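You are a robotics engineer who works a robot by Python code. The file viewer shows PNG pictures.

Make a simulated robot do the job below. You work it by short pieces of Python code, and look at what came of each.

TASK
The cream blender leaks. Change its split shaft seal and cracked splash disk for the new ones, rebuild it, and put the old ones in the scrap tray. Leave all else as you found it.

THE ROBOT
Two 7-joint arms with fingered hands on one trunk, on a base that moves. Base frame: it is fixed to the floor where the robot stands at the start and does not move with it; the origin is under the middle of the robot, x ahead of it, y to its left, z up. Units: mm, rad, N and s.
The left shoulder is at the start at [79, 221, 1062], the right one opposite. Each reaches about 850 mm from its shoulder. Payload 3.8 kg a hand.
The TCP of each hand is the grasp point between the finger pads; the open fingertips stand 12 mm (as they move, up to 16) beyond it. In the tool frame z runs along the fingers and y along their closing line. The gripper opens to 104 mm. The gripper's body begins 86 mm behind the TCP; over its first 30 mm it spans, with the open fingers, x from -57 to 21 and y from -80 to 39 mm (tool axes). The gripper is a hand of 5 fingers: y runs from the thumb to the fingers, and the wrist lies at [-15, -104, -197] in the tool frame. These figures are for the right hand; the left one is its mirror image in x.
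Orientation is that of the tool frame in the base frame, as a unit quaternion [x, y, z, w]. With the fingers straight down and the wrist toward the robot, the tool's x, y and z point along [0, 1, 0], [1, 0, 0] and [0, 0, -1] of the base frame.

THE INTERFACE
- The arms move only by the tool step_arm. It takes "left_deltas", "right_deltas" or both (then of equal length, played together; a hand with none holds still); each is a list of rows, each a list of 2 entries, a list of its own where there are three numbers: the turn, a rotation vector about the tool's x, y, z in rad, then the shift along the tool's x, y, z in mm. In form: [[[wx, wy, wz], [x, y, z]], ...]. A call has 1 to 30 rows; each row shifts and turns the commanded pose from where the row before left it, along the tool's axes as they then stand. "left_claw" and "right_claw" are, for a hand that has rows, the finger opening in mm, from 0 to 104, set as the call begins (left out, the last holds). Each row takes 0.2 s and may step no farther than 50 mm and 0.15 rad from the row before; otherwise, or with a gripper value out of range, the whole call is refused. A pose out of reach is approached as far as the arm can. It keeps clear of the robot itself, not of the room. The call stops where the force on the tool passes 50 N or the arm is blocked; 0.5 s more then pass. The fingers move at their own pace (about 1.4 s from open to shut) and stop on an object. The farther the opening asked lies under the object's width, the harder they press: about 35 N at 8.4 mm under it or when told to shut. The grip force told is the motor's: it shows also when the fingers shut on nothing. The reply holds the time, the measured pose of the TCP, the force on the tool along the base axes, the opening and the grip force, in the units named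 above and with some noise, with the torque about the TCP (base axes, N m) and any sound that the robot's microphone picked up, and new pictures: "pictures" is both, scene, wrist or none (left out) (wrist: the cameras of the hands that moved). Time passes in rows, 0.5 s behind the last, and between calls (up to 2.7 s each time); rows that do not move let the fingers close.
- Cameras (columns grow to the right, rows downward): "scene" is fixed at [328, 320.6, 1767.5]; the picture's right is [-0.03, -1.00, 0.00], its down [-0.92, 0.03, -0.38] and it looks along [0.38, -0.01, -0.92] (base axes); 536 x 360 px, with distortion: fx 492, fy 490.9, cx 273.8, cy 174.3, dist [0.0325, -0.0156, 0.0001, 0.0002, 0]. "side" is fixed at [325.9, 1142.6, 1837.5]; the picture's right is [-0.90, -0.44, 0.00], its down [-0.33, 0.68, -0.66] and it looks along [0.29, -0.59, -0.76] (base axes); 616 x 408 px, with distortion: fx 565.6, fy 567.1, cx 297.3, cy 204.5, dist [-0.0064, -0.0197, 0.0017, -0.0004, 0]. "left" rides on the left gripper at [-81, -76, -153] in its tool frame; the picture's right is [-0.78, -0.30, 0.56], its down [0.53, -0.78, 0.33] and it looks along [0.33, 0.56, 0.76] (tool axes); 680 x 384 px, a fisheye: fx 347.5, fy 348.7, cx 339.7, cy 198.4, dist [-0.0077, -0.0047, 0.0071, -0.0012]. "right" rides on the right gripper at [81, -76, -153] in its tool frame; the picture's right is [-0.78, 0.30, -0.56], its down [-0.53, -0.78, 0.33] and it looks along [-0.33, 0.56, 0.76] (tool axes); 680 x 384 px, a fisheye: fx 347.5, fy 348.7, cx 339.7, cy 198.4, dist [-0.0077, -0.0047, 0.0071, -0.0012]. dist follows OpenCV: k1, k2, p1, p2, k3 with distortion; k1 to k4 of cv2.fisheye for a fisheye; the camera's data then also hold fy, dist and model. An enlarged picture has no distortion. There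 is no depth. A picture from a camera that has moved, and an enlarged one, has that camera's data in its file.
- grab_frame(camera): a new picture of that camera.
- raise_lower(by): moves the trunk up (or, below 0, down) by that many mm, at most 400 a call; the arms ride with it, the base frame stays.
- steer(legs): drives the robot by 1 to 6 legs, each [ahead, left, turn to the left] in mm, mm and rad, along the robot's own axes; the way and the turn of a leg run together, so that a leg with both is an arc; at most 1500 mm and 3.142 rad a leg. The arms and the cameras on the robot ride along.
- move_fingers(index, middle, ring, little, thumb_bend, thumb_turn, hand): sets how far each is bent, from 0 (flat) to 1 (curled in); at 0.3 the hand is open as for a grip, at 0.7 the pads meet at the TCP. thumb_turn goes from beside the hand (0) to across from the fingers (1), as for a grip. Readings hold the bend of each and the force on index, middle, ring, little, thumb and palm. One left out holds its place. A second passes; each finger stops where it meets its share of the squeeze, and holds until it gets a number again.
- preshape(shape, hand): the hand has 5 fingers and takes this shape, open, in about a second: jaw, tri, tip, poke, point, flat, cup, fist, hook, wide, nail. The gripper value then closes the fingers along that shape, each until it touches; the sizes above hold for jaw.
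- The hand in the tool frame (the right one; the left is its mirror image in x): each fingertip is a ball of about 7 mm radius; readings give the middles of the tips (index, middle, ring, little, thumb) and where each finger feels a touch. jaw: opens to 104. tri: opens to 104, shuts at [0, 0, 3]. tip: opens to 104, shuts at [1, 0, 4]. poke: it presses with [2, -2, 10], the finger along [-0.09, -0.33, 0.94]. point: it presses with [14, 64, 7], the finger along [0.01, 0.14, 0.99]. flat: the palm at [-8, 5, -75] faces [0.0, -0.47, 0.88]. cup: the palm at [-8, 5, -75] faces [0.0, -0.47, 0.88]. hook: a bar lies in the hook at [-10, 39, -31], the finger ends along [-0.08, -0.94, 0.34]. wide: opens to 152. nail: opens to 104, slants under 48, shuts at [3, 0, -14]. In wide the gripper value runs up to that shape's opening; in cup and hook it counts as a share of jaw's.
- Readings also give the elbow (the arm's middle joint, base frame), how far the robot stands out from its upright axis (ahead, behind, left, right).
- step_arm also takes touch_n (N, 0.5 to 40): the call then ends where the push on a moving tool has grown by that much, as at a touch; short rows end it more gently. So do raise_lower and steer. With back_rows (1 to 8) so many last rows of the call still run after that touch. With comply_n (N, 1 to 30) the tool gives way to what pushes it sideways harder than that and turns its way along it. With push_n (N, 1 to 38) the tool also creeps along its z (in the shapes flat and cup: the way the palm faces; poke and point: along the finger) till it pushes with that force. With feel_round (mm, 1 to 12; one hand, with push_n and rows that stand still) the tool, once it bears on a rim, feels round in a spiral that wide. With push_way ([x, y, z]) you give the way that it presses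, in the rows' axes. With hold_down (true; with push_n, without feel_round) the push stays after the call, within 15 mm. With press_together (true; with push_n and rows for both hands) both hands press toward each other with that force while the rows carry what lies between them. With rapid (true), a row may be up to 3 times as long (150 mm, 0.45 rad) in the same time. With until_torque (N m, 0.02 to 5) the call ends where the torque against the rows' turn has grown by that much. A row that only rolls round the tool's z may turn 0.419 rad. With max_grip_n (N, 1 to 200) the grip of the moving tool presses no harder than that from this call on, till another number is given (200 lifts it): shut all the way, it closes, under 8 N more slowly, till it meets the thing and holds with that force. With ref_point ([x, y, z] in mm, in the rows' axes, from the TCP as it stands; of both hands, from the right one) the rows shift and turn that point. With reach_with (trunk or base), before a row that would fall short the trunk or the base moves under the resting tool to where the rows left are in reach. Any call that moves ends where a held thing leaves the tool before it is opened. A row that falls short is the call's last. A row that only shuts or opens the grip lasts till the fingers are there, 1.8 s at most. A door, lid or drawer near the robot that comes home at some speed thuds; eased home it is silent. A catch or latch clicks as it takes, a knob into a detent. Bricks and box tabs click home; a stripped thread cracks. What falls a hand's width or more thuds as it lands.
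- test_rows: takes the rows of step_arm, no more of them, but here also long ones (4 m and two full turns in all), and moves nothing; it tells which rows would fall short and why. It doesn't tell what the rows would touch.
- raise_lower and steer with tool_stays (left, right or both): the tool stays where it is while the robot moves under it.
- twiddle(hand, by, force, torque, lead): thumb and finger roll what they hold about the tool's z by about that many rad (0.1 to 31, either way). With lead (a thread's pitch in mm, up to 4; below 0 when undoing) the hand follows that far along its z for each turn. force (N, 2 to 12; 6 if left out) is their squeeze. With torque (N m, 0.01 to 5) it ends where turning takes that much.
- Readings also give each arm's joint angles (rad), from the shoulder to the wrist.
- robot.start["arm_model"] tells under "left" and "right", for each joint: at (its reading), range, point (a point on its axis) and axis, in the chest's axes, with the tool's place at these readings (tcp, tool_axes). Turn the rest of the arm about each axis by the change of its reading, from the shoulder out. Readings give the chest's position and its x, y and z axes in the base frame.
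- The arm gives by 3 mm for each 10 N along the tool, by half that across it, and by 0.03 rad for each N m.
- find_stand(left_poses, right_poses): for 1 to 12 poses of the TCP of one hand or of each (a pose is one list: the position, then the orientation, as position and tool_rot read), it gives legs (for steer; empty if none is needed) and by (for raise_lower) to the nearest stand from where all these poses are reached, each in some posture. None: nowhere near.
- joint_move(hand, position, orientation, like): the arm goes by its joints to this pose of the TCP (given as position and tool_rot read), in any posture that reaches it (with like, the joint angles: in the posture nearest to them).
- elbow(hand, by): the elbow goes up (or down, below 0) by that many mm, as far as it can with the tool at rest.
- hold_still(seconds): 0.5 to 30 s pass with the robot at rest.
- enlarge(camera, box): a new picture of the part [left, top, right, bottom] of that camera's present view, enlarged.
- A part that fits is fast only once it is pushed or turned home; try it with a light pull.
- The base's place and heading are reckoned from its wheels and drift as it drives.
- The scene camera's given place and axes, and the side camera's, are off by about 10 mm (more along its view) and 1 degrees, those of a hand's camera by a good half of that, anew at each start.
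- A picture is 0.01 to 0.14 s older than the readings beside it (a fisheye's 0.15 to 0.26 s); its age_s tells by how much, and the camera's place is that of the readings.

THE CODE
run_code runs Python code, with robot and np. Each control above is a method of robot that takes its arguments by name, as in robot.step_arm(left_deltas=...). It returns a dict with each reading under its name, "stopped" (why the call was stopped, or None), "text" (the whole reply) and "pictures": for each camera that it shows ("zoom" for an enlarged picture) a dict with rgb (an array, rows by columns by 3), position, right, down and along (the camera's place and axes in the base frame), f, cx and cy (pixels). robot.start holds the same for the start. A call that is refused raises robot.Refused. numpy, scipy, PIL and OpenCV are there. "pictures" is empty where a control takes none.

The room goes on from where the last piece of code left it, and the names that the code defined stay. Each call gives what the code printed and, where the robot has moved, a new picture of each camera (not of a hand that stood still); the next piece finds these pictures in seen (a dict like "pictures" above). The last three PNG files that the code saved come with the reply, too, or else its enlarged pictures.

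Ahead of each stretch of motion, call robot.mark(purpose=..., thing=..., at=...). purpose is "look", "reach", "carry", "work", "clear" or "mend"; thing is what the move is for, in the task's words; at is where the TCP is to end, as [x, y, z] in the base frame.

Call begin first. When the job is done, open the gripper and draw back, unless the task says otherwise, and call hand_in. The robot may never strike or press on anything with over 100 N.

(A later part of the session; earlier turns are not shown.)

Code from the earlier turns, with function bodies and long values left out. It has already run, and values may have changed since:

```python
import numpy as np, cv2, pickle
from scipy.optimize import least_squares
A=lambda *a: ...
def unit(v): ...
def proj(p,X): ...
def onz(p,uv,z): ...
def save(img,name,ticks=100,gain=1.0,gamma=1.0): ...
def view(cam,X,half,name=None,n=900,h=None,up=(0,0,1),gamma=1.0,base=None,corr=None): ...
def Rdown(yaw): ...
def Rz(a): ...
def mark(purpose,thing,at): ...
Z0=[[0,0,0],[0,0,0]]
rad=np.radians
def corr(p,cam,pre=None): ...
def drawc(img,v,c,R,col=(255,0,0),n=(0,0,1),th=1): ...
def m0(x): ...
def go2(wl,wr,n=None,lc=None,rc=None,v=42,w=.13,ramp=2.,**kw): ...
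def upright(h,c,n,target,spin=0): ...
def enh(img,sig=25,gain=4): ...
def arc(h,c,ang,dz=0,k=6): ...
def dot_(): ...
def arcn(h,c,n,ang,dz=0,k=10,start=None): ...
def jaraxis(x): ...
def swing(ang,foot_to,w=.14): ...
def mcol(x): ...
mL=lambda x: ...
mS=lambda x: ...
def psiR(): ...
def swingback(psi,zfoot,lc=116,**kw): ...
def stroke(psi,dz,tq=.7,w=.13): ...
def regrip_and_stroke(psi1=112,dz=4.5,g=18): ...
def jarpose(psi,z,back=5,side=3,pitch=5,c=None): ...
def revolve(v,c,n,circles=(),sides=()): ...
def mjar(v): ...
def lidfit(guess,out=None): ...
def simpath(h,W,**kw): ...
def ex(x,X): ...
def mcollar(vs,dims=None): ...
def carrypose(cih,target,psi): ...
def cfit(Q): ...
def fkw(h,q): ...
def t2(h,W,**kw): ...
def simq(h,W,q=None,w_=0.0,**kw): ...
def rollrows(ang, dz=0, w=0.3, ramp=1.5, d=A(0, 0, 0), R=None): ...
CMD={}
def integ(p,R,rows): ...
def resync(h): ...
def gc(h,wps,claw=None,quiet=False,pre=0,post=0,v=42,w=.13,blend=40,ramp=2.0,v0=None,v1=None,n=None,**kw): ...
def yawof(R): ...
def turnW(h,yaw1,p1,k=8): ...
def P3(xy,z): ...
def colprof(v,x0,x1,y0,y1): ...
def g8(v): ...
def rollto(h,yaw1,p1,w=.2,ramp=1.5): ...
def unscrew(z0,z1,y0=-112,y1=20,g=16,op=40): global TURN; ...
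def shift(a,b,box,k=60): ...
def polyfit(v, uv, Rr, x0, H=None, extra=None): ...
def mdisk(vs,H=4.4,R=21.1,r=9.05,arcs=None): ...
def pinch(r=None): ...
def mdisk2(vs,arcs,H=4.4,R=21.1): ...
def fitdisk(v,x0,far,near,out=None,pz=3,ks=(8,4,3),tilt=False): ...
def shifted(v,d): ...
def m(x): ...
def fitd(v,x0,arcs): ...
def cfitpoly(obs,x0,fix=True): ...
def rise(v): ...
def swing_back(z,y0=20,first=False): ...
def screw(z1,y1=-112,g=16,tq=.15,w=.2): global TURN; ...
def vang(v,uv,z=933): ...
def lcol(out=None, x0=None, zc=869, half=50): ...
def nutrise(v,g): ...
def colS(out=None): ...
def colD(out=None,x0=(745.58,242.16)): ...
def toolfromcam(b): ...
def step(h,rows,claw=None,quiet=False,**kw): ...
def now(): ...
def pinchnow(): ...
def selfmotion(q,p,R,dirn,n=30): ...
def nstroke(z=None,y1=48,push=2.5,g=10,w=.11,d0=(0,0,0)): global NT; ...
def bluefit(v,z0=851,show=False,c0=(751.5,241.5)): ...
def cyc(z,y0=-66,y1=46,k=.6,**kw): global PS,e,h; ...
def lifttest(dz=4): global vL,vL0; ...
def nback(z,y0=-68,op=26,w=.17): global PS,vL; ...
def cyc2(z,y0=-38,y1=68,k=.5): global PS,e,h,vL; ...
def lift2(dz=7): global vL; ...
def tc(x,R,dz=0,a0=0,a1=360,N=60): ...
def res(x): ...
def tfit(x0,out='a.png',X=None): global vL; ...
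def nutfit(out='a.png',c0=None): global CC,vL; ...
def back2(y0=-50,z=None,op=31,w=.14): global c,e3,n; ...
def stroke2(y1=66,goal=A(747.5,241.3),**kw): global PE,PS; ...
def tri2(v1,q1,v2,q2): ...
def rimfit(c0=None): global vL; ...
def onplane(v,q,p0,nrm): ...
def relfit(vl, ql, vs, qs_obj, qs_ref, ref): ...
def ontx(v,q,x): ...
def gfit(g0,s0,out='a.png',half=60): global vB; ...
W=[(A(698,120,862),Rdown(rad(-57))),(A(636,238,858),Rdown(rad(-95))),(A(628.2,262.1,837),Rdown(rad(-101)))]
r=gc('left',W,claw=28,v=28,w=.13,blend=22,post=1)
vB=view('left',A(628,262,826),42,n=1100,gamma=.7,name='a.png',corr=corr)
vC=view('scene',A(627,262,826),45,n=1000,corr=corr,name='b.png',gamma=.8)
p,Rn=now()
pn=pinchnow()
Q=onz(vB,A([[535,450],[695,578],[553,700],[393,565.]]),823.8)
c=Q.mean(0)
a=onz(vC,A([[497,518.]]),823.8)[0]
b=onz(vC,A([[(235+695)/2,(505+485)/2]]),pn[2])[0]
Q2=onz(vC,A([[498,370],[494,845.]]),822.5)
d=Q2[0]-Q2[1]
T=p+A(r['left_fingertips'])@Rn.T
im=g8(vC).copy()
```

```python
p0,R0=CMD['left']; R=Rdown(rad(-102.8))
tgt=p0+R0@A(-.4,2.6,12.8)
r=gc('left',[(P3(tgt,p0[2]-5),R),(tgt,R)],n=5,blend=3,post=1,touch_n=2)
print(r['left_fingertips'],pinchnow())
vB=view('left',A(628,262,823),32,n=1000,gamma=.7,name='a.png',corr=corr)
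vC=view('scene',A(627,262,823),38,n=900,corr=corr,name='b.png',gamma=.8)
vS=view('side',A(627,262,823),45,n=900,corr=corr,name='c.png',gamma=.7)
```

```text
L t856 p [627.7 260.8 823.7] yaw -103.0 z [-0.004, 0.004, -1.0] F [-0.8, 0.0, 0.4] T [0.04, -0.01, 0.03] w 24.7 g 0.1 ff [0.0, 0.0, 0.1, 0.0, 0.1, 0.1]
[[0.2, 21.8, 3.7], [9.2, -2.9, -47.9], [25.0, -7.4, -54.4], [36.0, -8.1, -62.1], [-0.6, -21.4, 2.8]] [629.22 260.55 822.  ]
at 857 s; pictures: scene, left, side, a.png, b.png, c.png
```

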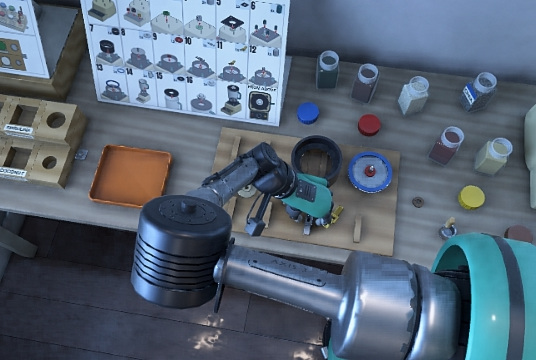

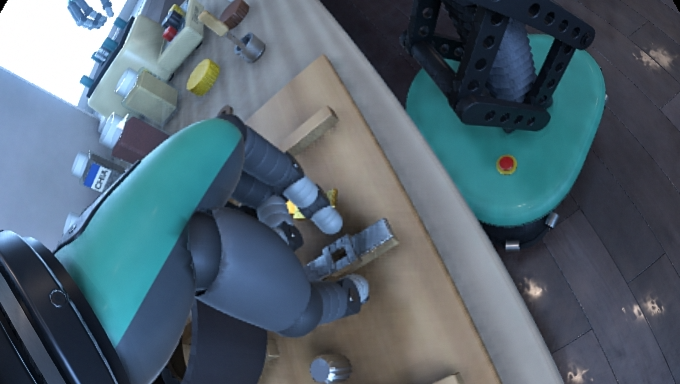

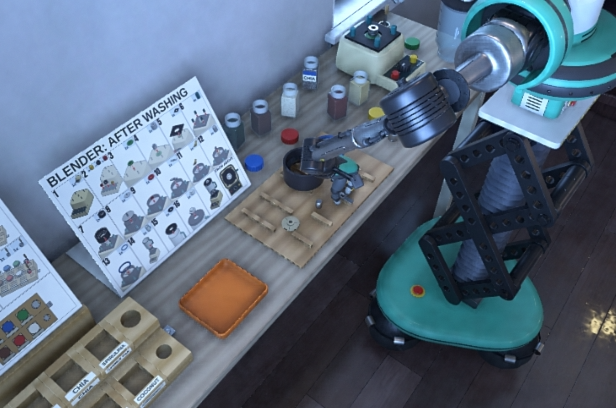

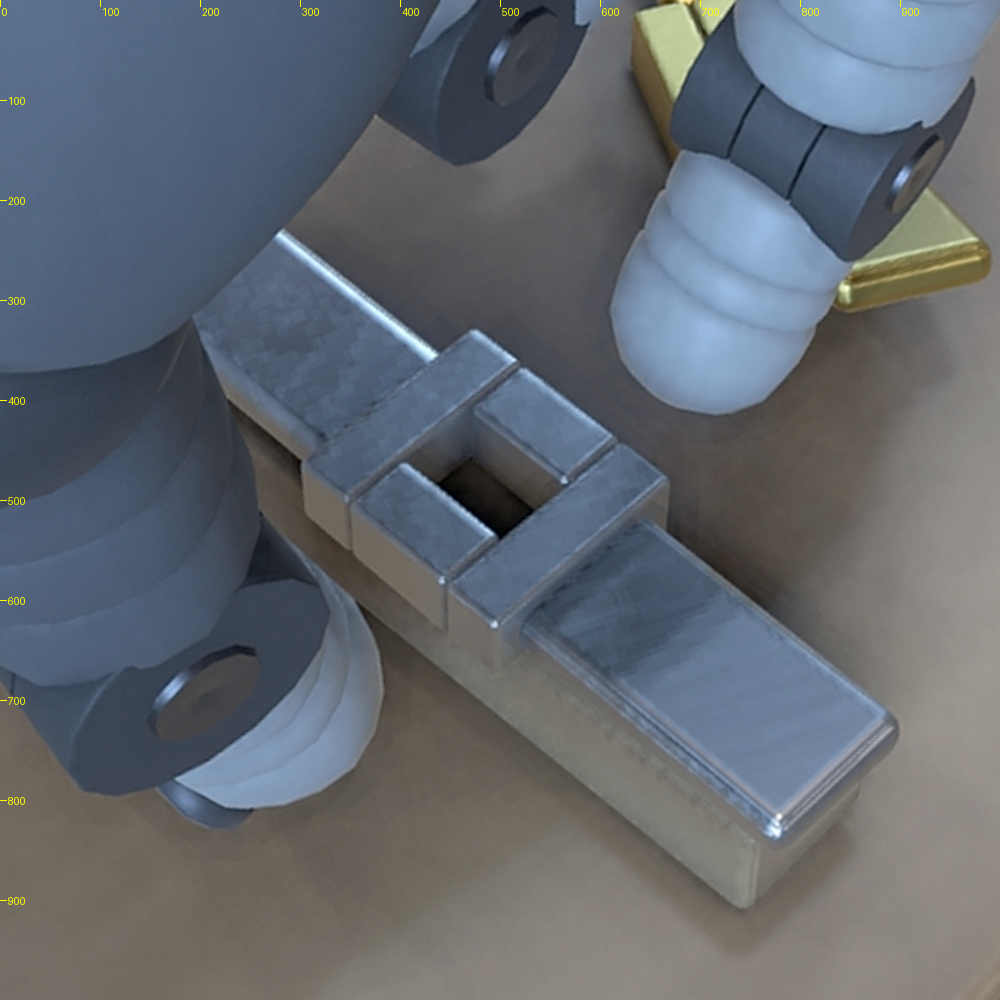

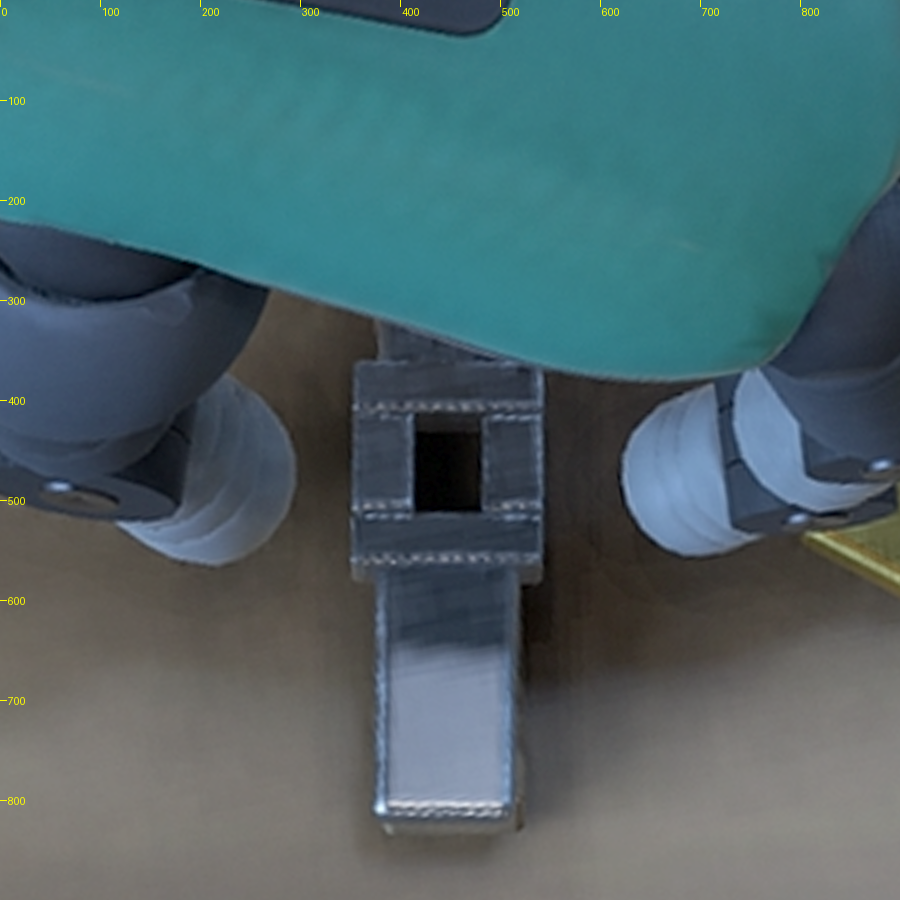

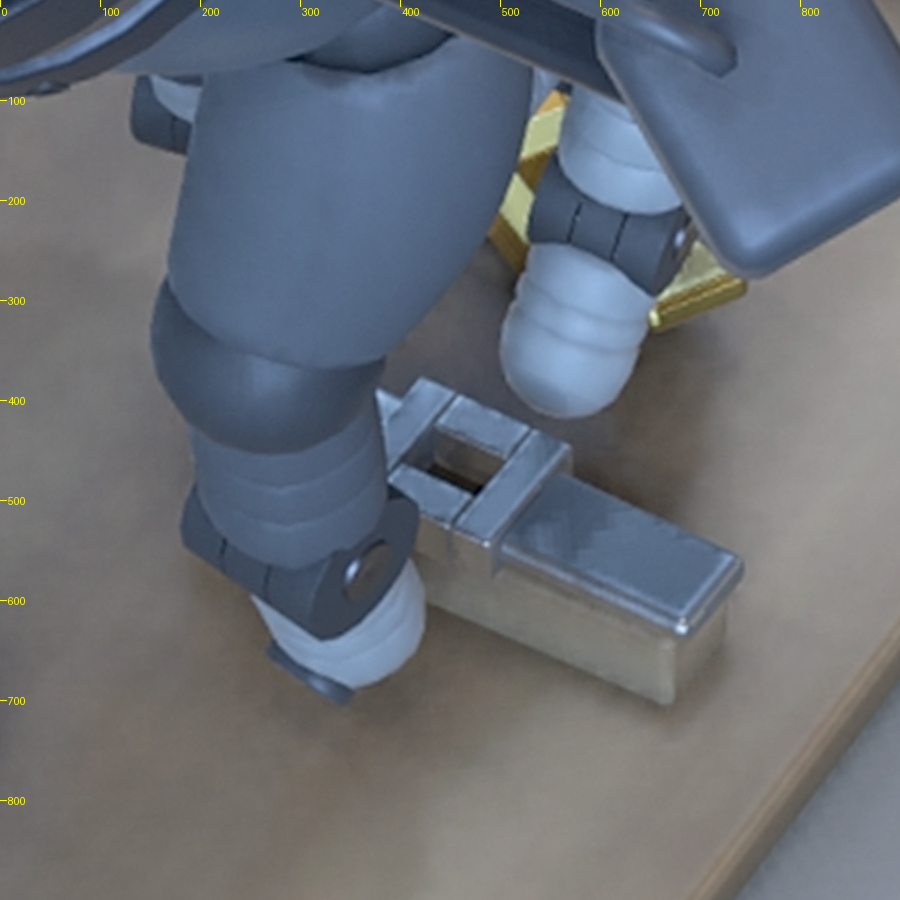

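```python
r=step('left',[[[0,0,0],[0,-.6,-.3]],Z0,Z0,Z0],claw=0,max_grip_n=5)
print(r.get('left_touch'),r['left_fingertips'])
if 8<r['left_gripper_width']<18:
    mark('carry','silver blade',[727,128,868])
    r=step('left',[[[0,0,0],[0,0,-d]] for d in (2,5,8,8,5,2)]+[Z0])
    print(r.get('left_touch'),r['left_fingertips'])
pn=pinchnow()
vB=view('left',pn,38,n=1100,gamma=.7,name='a.png',corr=corr)
vC=view('scene',pn-A(2.5,-1,0),42,n=900,corr=corr,name='b.png',gamma=.8)
vS=view('side',pn-A(2.5,-1,0),45,n=900,corr=corr,name='c.png',gamma=.7)
```

```text
L t858 p [627.6 261.  824. ] yaw -103.0 z [-0.004, 0.004, -1.0] F [-0.1, -0.1, 0.5] T [0.05, -0.01, -0.01] w 8.8 g 4.8 ff [5.4, 0.1, 0.0, 0.0, 5.5, 0.0]
[[0.4, 7.5, 3.6], None, None, None, [-0.7, -7.9, 2.9]] [[0.2, 12.6, 3.6], [8.2, -2.5, -54.9], [24.3, -7.5, -63.0], [36.2, -7.8, -67.9], [0.1, -12.6, 2.8]]
L t860 p [628.7 261.2 856.9] yaw -103.0 z [-0.004, 0.004, -1.0] F [-0.4, -0.3, -0.8] T [-0.03, 0.04, 0.03] w 7.8 g 5.1 ff [5.6, 0.0, 0.0, 0.0, 5.6, 0.0]
[[0.5, 7.7, 4.6], None, None, None, [0.4, -8.1, 4.3]] [[0.2, 12.6, 3.6], [8.3, -2.8, -55.7], [25.6, -7.4, -63.6], [36.4, -6.8, -68.9], [1.0, -12.9, 4.2]]
at 860 s; pictures: scene, left, side, a.png, b.png, c.png
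```

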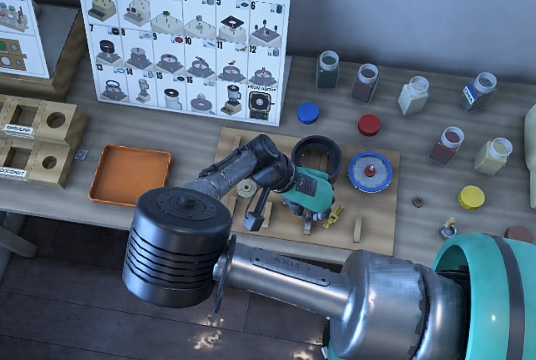

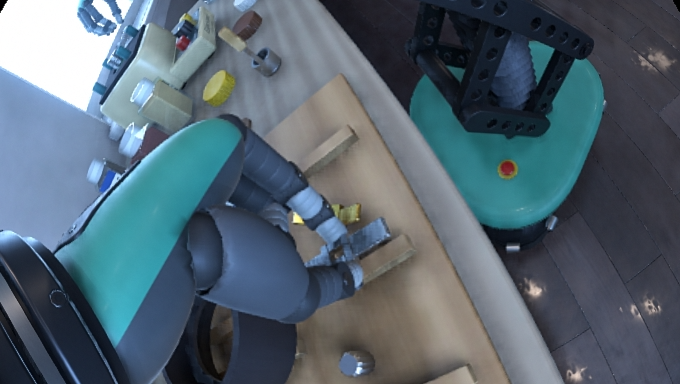

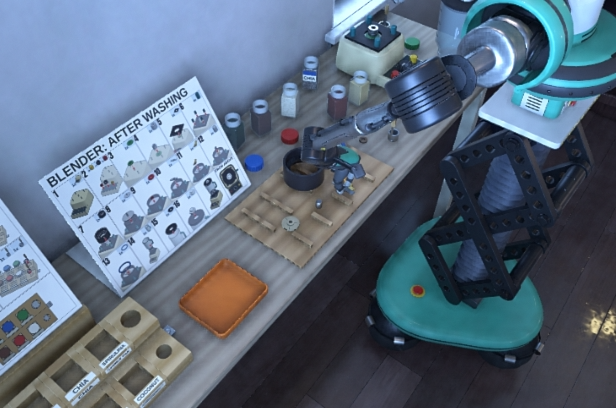

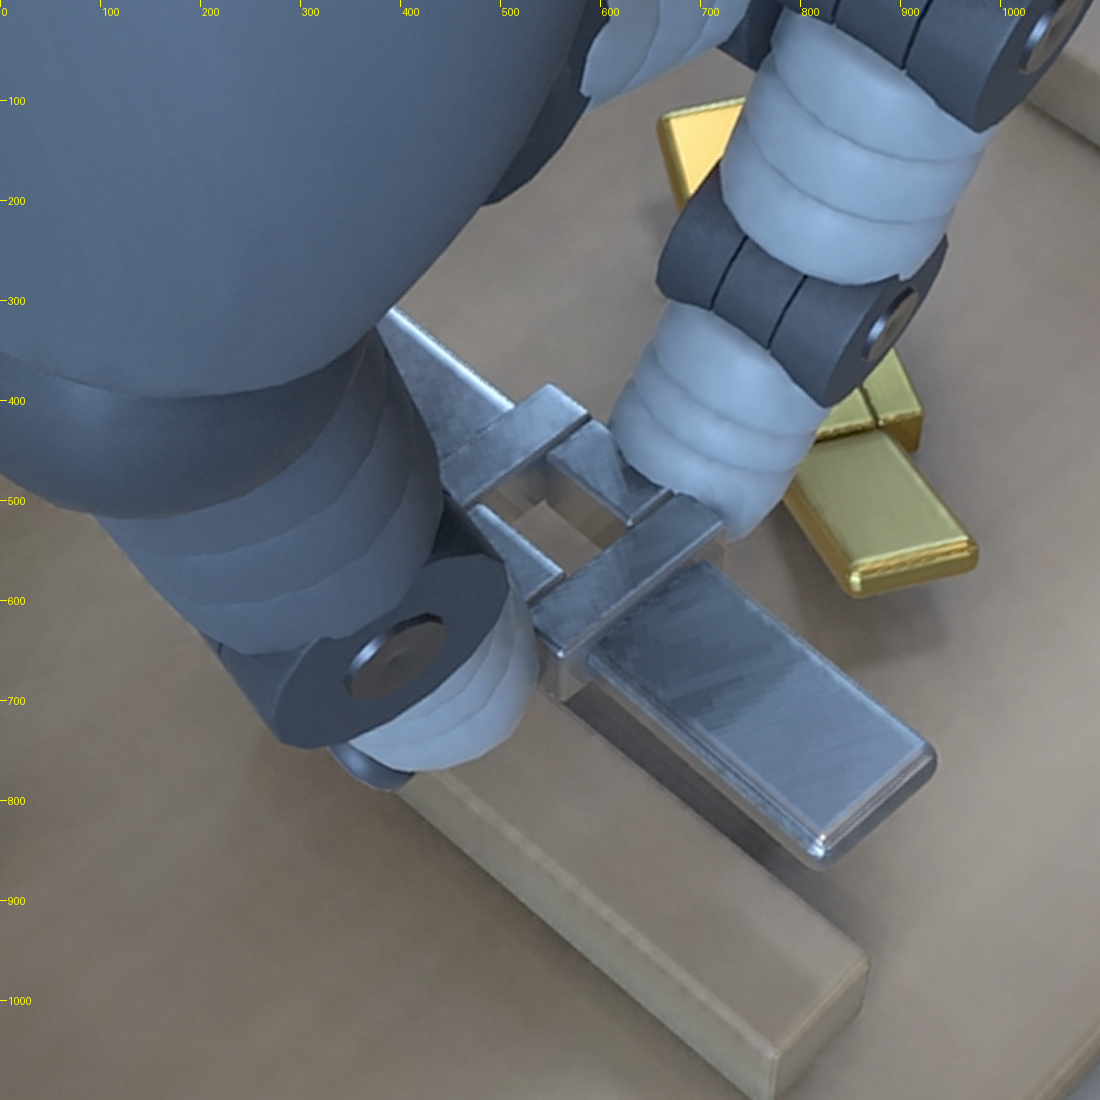

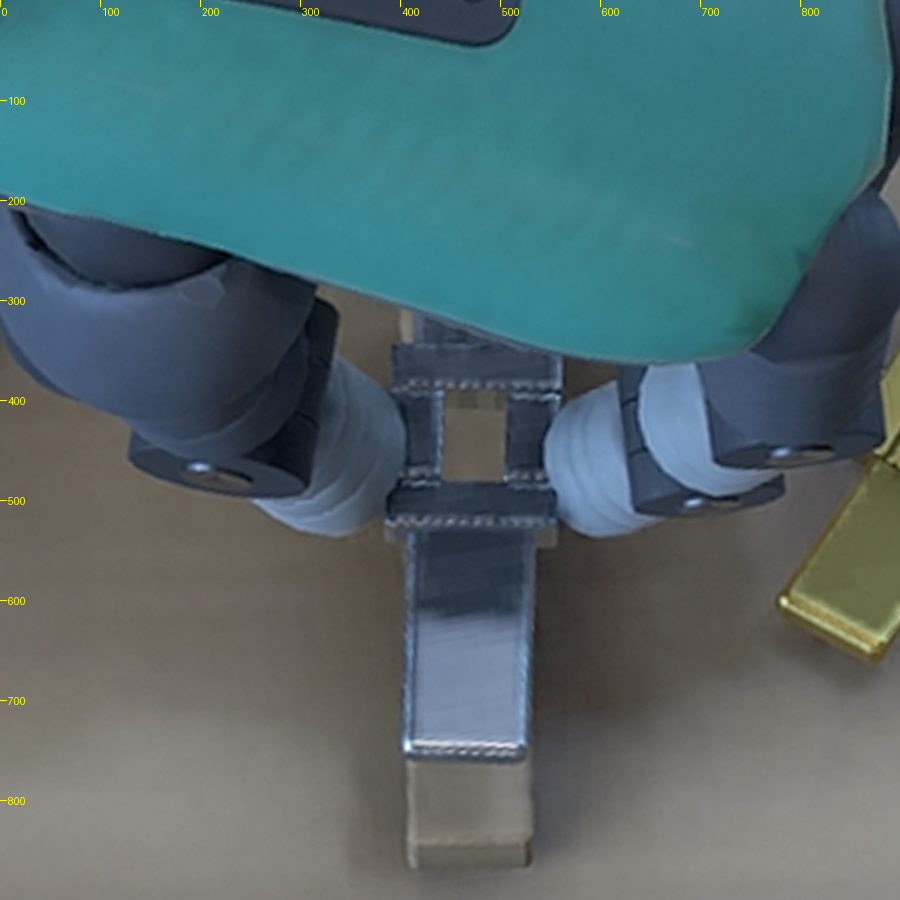

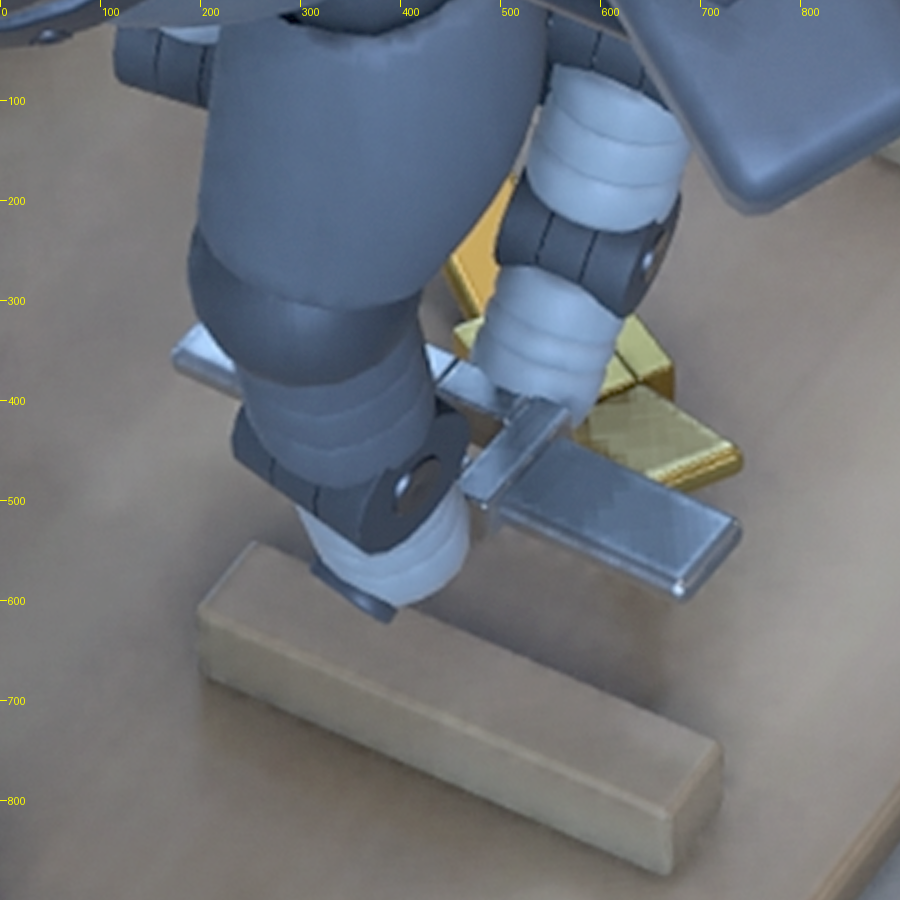

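```python
p,Rn=now()
def fitrect(v,pts,model,x0):
    from scipy.spatial.transform import Rotation as Rr
    def f(x): 
        Rm=Rz(x[3]); return (proj(v,x[:3]+A(model)@Rm.T)-A(pts)).ravel()
    s=least_squares(f,x0); return s.x,np.abs(s.fun).max()
x,e=fitrect(vB,[(550,383),(724,520),(560,657),(548,455),(630,526),(563,574),(480,505)],[(8.75,-7.8,0),(-8.75,-7.8,0),(-8.75,7.8,0),(4.4,-3.18,0),(-4.4,-3.18,0),(-4.4,3.18,0),(4.4,3.18,0)],np.r_[p,rad(-14)])
print(x[:3],np.degrees(x[3]),e,Rn.T@(x[:3]-p),yawof(Rn))
a,b=onz(vC,A([[476,345],[464,748.]]),855); d=a-b; print(np.degrees(np.arctan2(d[1],d[0])))
vC=view('scene',A(725,129,838),16,n=900,corr=corr,name='a.png',gamma=.8)
vS=view('side',A(725,129,840),20,n=900,corr=corr,name='b.png',gamma=.8)
v3=view('scene',A(725,129,832),54,n=900,corr=corr,name='c.png',gamma=.8)
```

```text
[630.28 259.99 850.58] -13.776023158712496 4.856975047155061 [2.69 2.46 4.24] -102.77891384886556
-13.770239942971868
at 860 s; pictures: a.png, b.png, c.png
```

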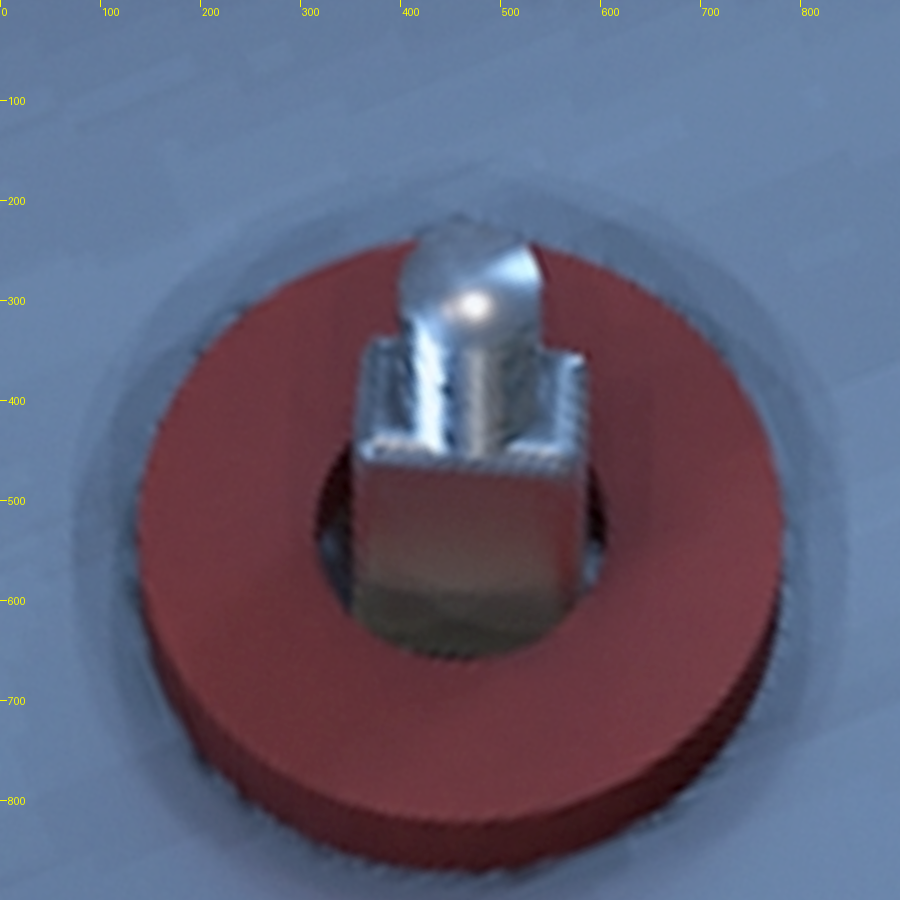

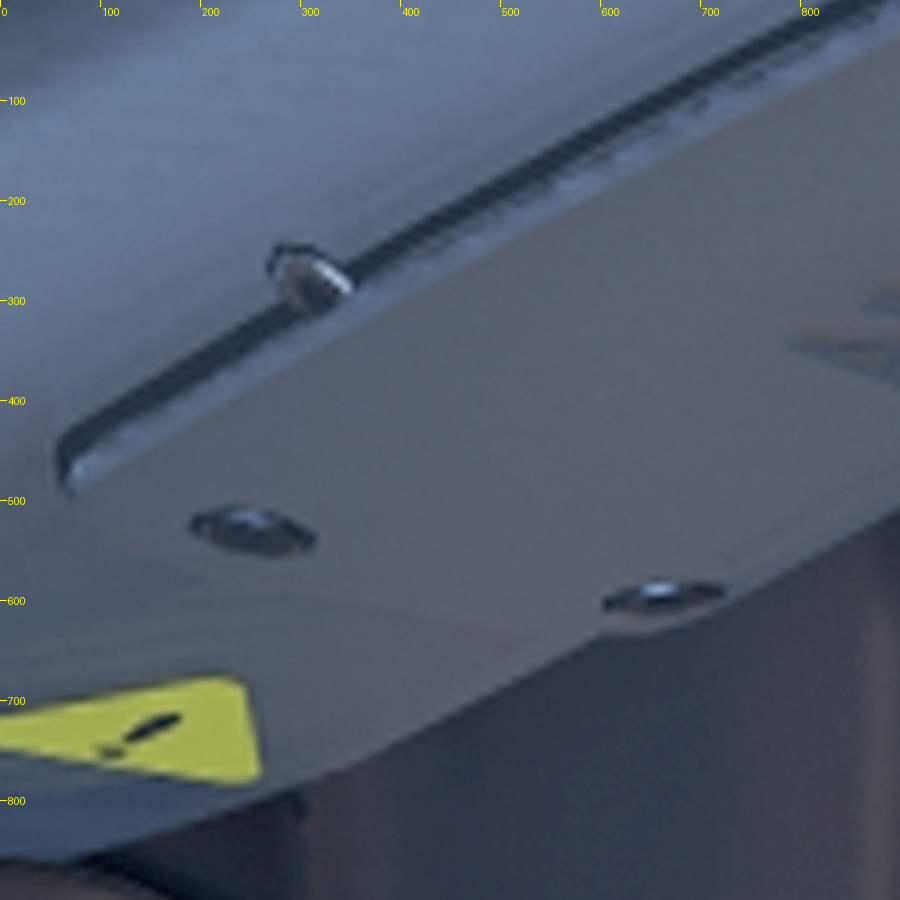

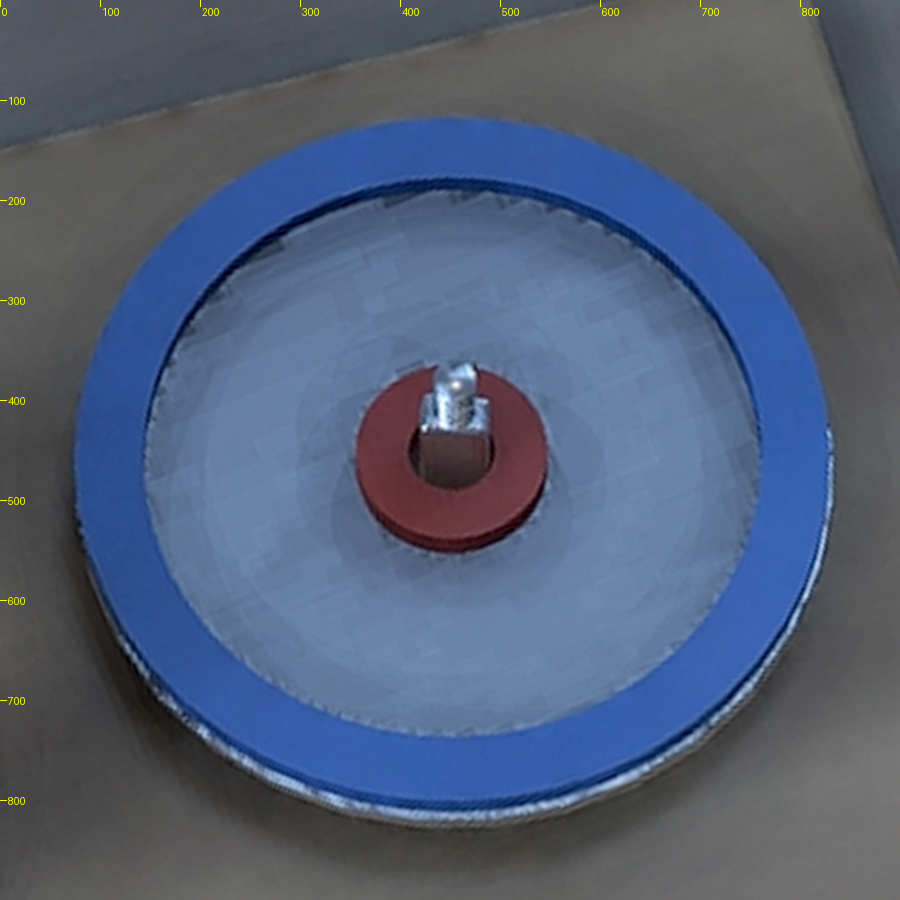

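```python
Q=onz(vC,A([[358,452],[582,467],[368,337],[586,352.]]),844.5); d=Q[0]-Q[1]+Q[2]-Q[3]; SH=np.degrees(np.arctan2(d[1],d[0])); print(SH)
yw=(SH+58)/2-90+1.0; R=Rdown(rad(yw))
W=[(A(640,235,879),Rdown(rad(-88))),(A(712,138,880),Rdown(rad(yw-5))),(A(727.2,127.2,867),R)]
print(t2('left',W))
r=gc('left',W,v=19,w=.11,blend=14,post=1)
print(r.get('left_touch'),r['left_fingertips'],now()[0])
vB=view('left',A(727,128.3,855),35,n=1100,gamma=.7,name='a.png',corr=corr)
vS=view('side',A(725,129,855),38,n=900,corr=corr,name='c.png',gamma=.7)
```

```text
59.080838367204336
(12, 'every row is in reach')
L t863 p [728.2 127.7 867.8] yaw -30.8 z [-0.001, -0.003, -1.0] F [0.5, 0.4, -0.8] T [-0.01, 0.02, 0.0] w 8.8 g 4.7 ff [5.2, 0.0, 0.1, 0.0, 5.2, 0.1]
[[-0.2, 8.0, 4.3], None, None, None, [-0.6, -7.7, 3.4]] [[0.2, 12.6, 3.6], [8.3, -2.8, -55.7], [25.5, -5.3, -64.3], [36.4, -6.8, -68.9], [-0.4, -13.0, 2.4]] [727.44 128.57 866.8 ]
at 863 s; pictures: scene, left, side, a.png, c.png
```

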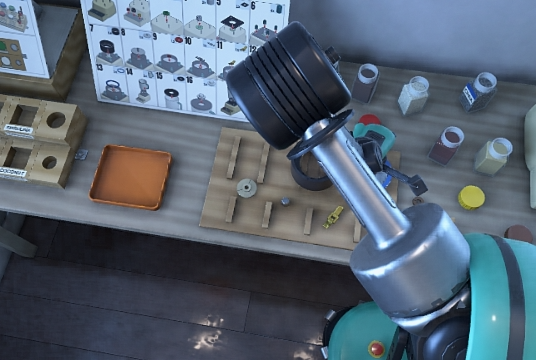

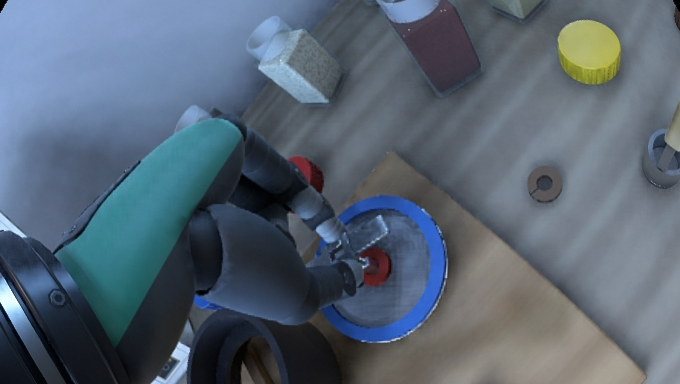

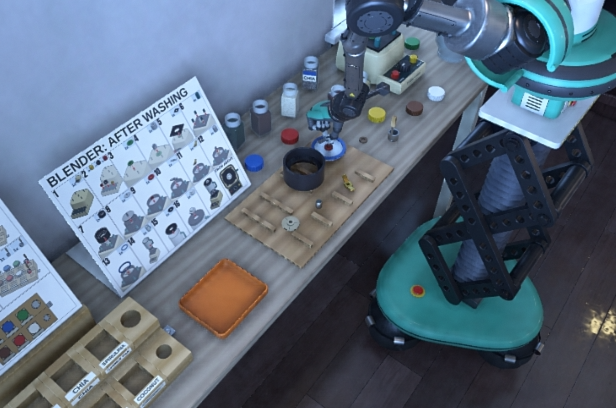

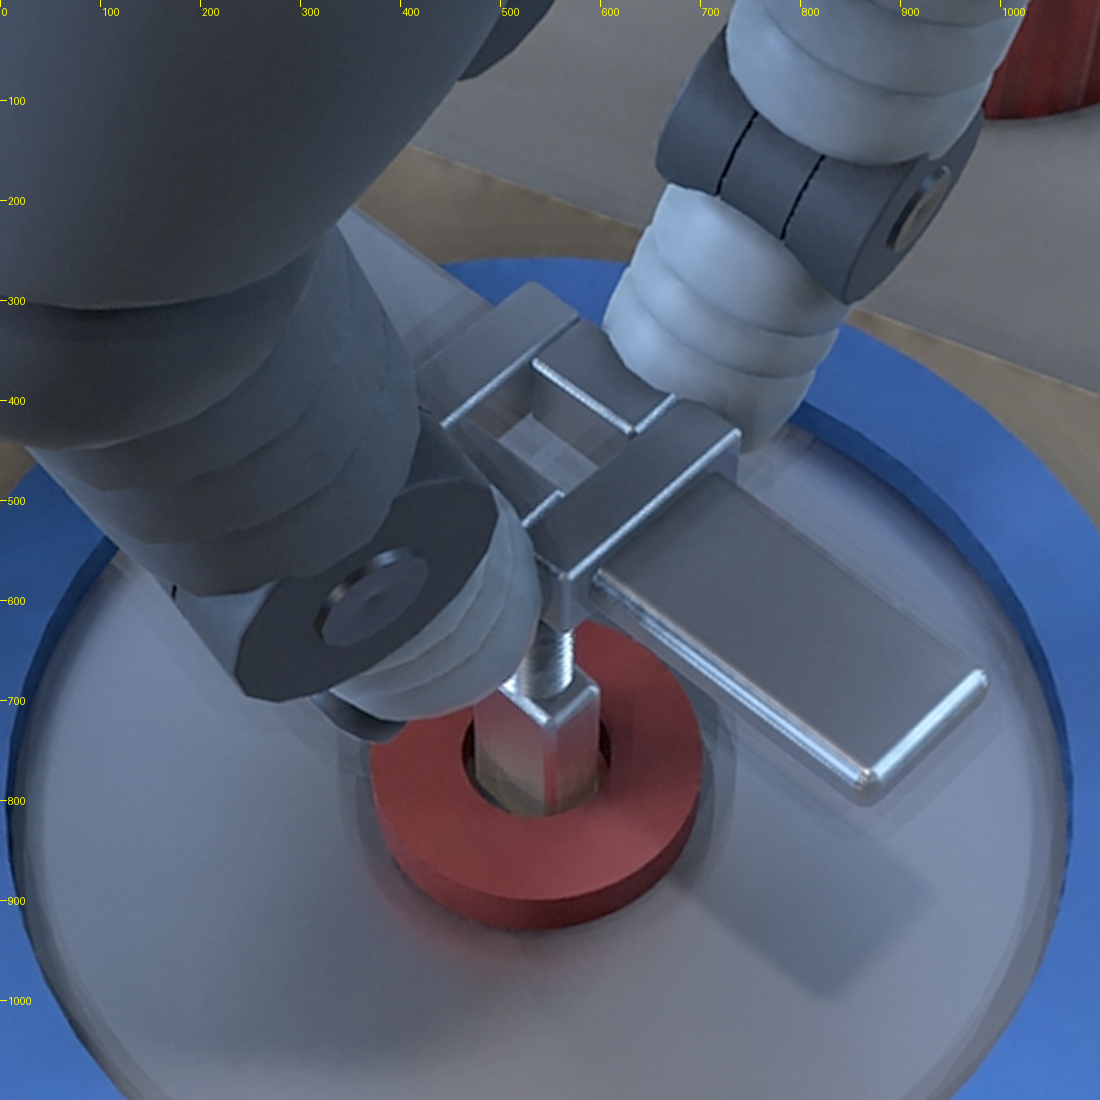

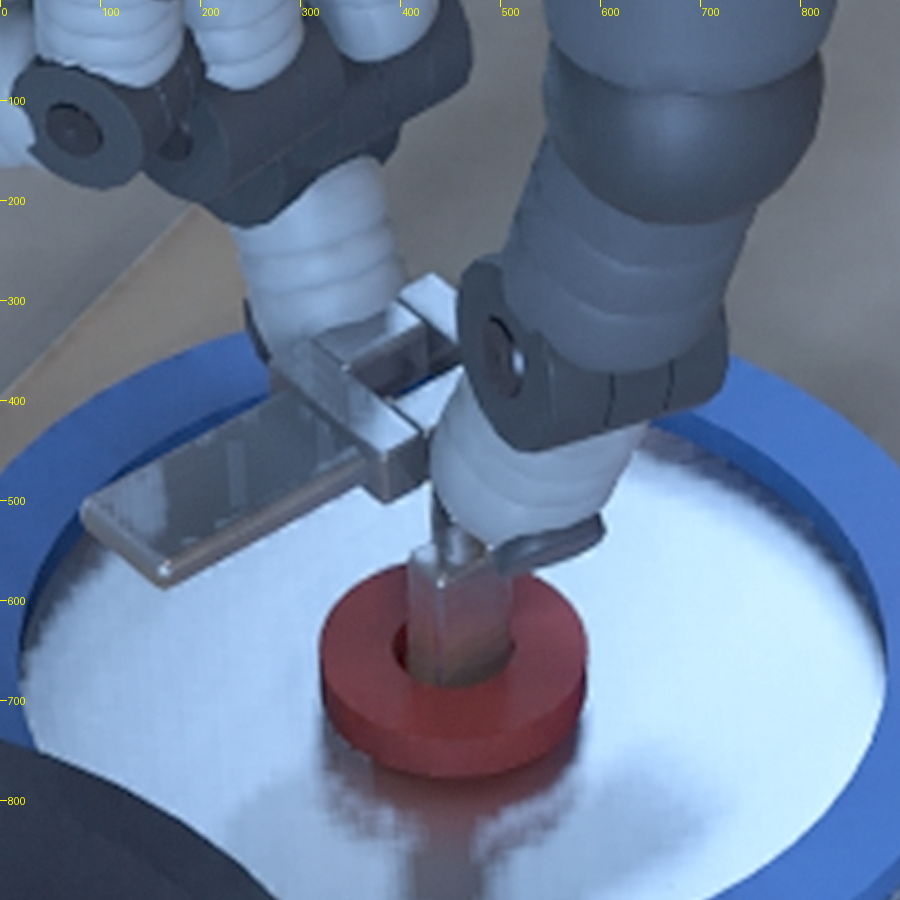

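```python
a,ea=tri2(vB,(548,427),vS,(405,362)); b,eb=tri2(vB,(540,683),vS,(461,549)); s,es=tri2(vB,(536,755),vS,(453,650)); print(a,ea,b,eb,s,es,b-a)
Q=onz(vB,A([[533,362],[636,434],[597,574],[865,778.]]),a[2]); d=Q[0]-Q[1]; print(np.degrees(np.arctan2(d[1],d[0]))); d=Q[2]-Q[3]; print(np.degrees(np.arctan2(d[1],d[0])))
Q=onz(vB,A([[500,688],[551,724],[597,687.]]),b[2]); d=Q[0]-Q[1]; print(np.degrees(np.arctan2(d[1],d[0])));d=Q[2]-Q[1]; print(np.degrees(np.arctan2(d[1],d[0]))+90)
print(r['left_joint angles'],r['left_elbow'],CMD['left'][0])
```

```text
[729.3  129.17 864.06] 0.9173164456488523 [724.24 128.25 843.24] 0.024767971973395676 [724.93 128.82 832.03] 0.42665546562859347 [ -5.06  -0.92 -20.82]
62.862795251058046
61.51432552834617
64.81738225272176
57.36951528864824
[-0.831, 2.347, -0.094, 2.182, 2.766, 0.461, -0.705] [593.9, 313.4, 1365.4] [727.2 127.2 867. ]
at 863 s; pictures: none, as the robot has not moved
```

```python
p0,R0=CMD['left']; R=Rdown(rad(yawof(R0)-1.0))
r=gc('left',[(p0+A(-4.7,-.7,-2),R)],n=3,post=1)
print(r.get('left_touch'),now()[0])
vB=view('left',A(724,128,853),26,n=1100,gamma=.7,name='a.png',corr=corr)
vS=view('side',A(725,129,853),28,n=900,corr=corr,name='c.png',gamma=.7)
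```

```text
L t864 p [724.5 125.6 864.4] yaw -31.3 z [-0.001, -0.003, -1.0] F [0.3, -0.2, -1.0] T [-0.02, 0.0, -0.04] w 8.8 g 5.1 ff [5.2, 0.1, 0.0, 0.1, 5.3, 0.0]
[[0.3, 8.3, 4.1], None, None, None, [-0.1, -7.4, 3.3]] [721.96 126.14 865.44]
at 864 s; pictures: scene, left, side, a.png, c.png
```

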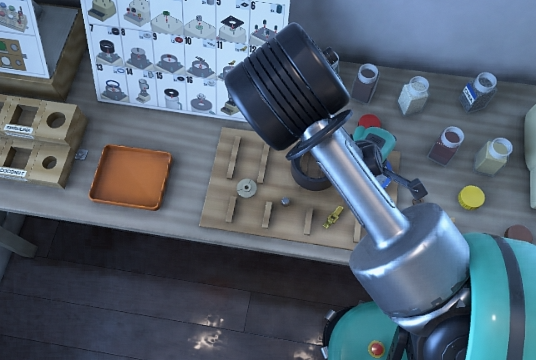

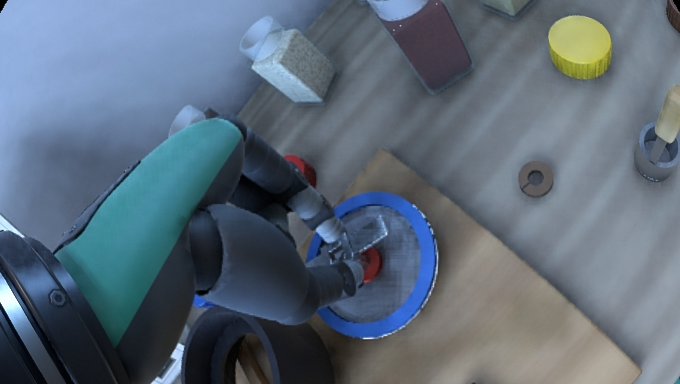

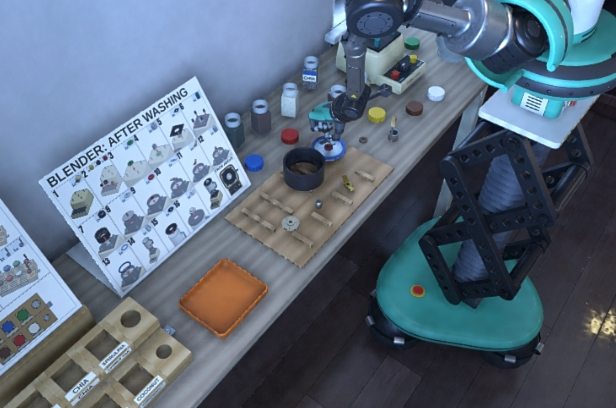

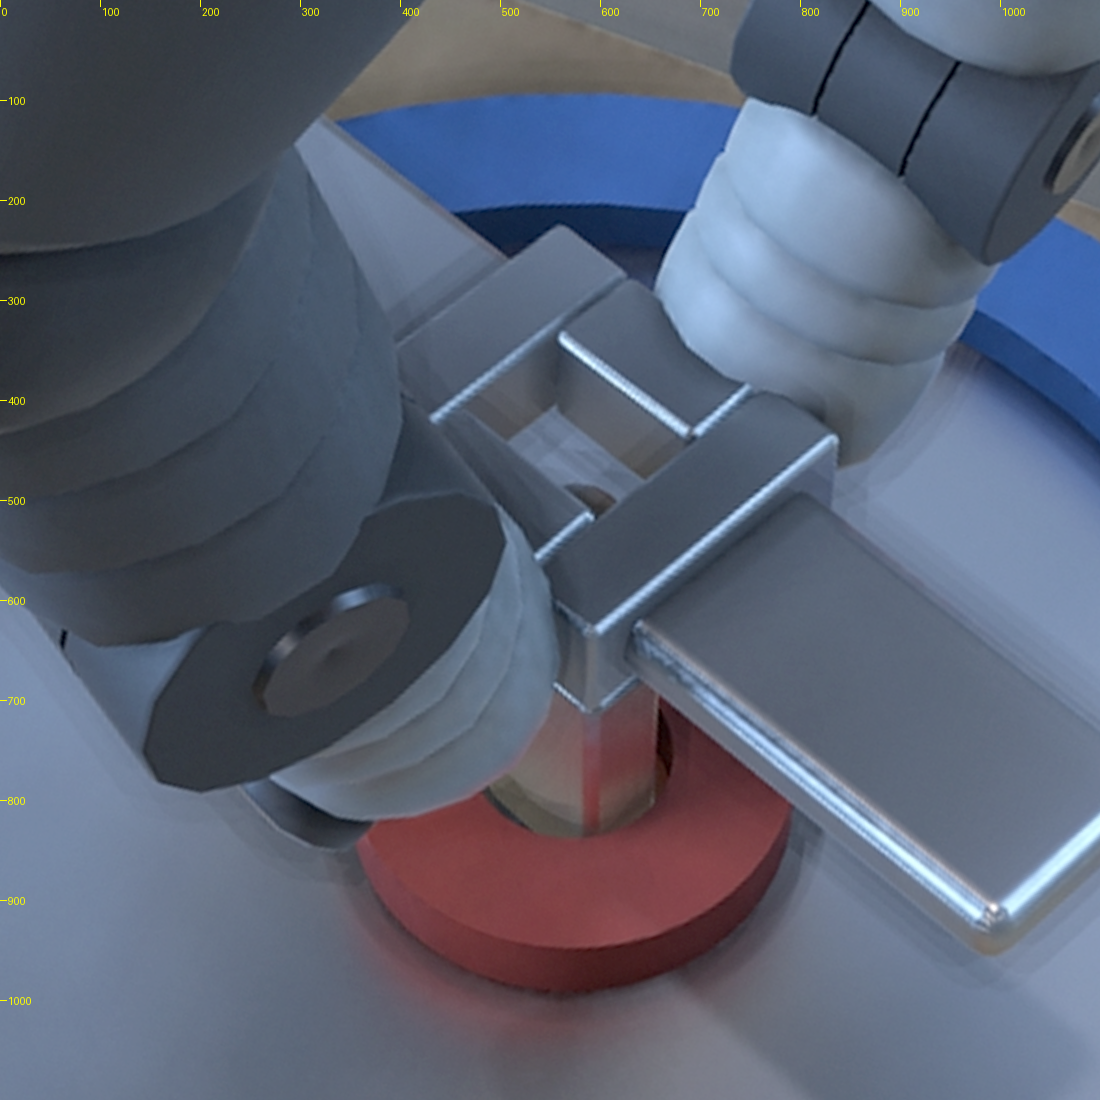

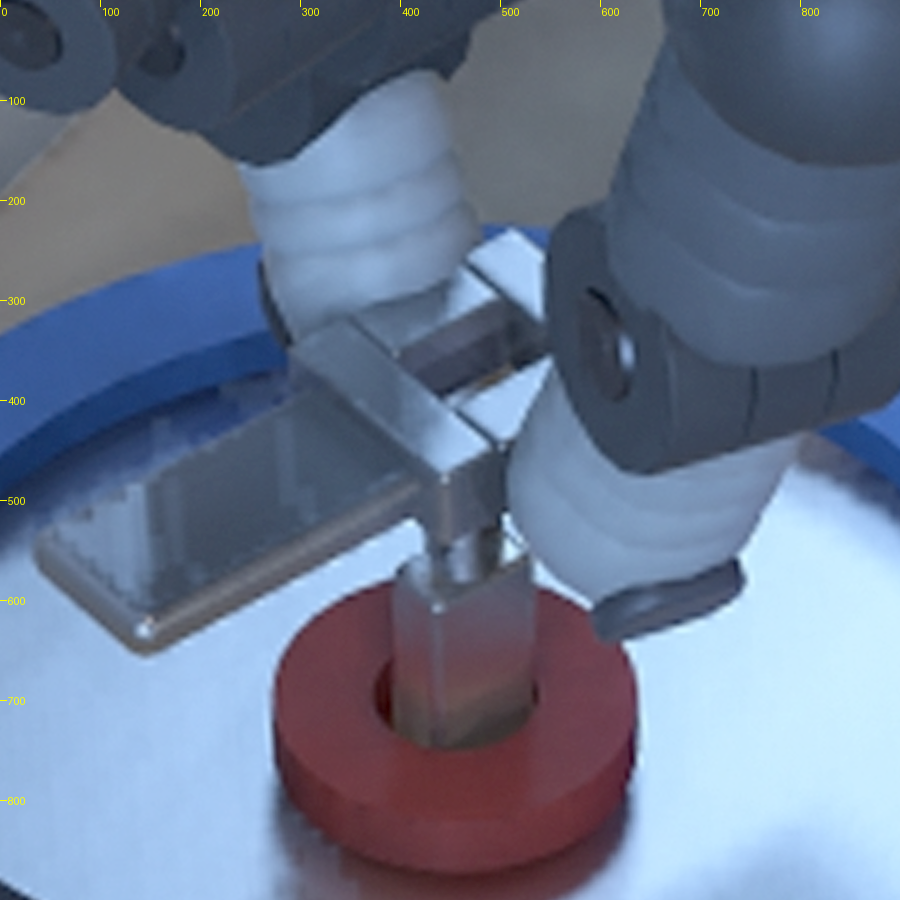

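```python
R=CMD['left'][1]; d=R.T@A(.8,.1,0)
r=step('left',[[[0,0,0],[d[0],d[1],.5]]]+[[[0,0,0],[0,0,1.5]]]*6+[Z0],touch_n=1.2)
print(r.get('left_touch'),now()[0])
vB=view('left',A(724,128,850),26,n=1100,gamma=.7,name='a.png',corr=corr)
vS=view('side',A(725,129,850),28,n=900,corr=corr,name='c.png',gamma=.7)
```

```text
L t866 p [723.6 126.9 854.4] yaw -31.3 z [-0.001, -0.003, -1.0] F [0.0, -0.6, -0.5] T [0.01, 0.0, -0.02] w 8.8 g 5.0 ff [5.4, 0.0, 0.1, 0.1, 5.4, 0.0]
[[-0.3, 8.6, 3.8], None, None, None, [-0.4, -7.4, 2.9]] [724.01 127.3  853.2 ]
at 866 s; pictures: scene, left, side, a.png, c.png
```

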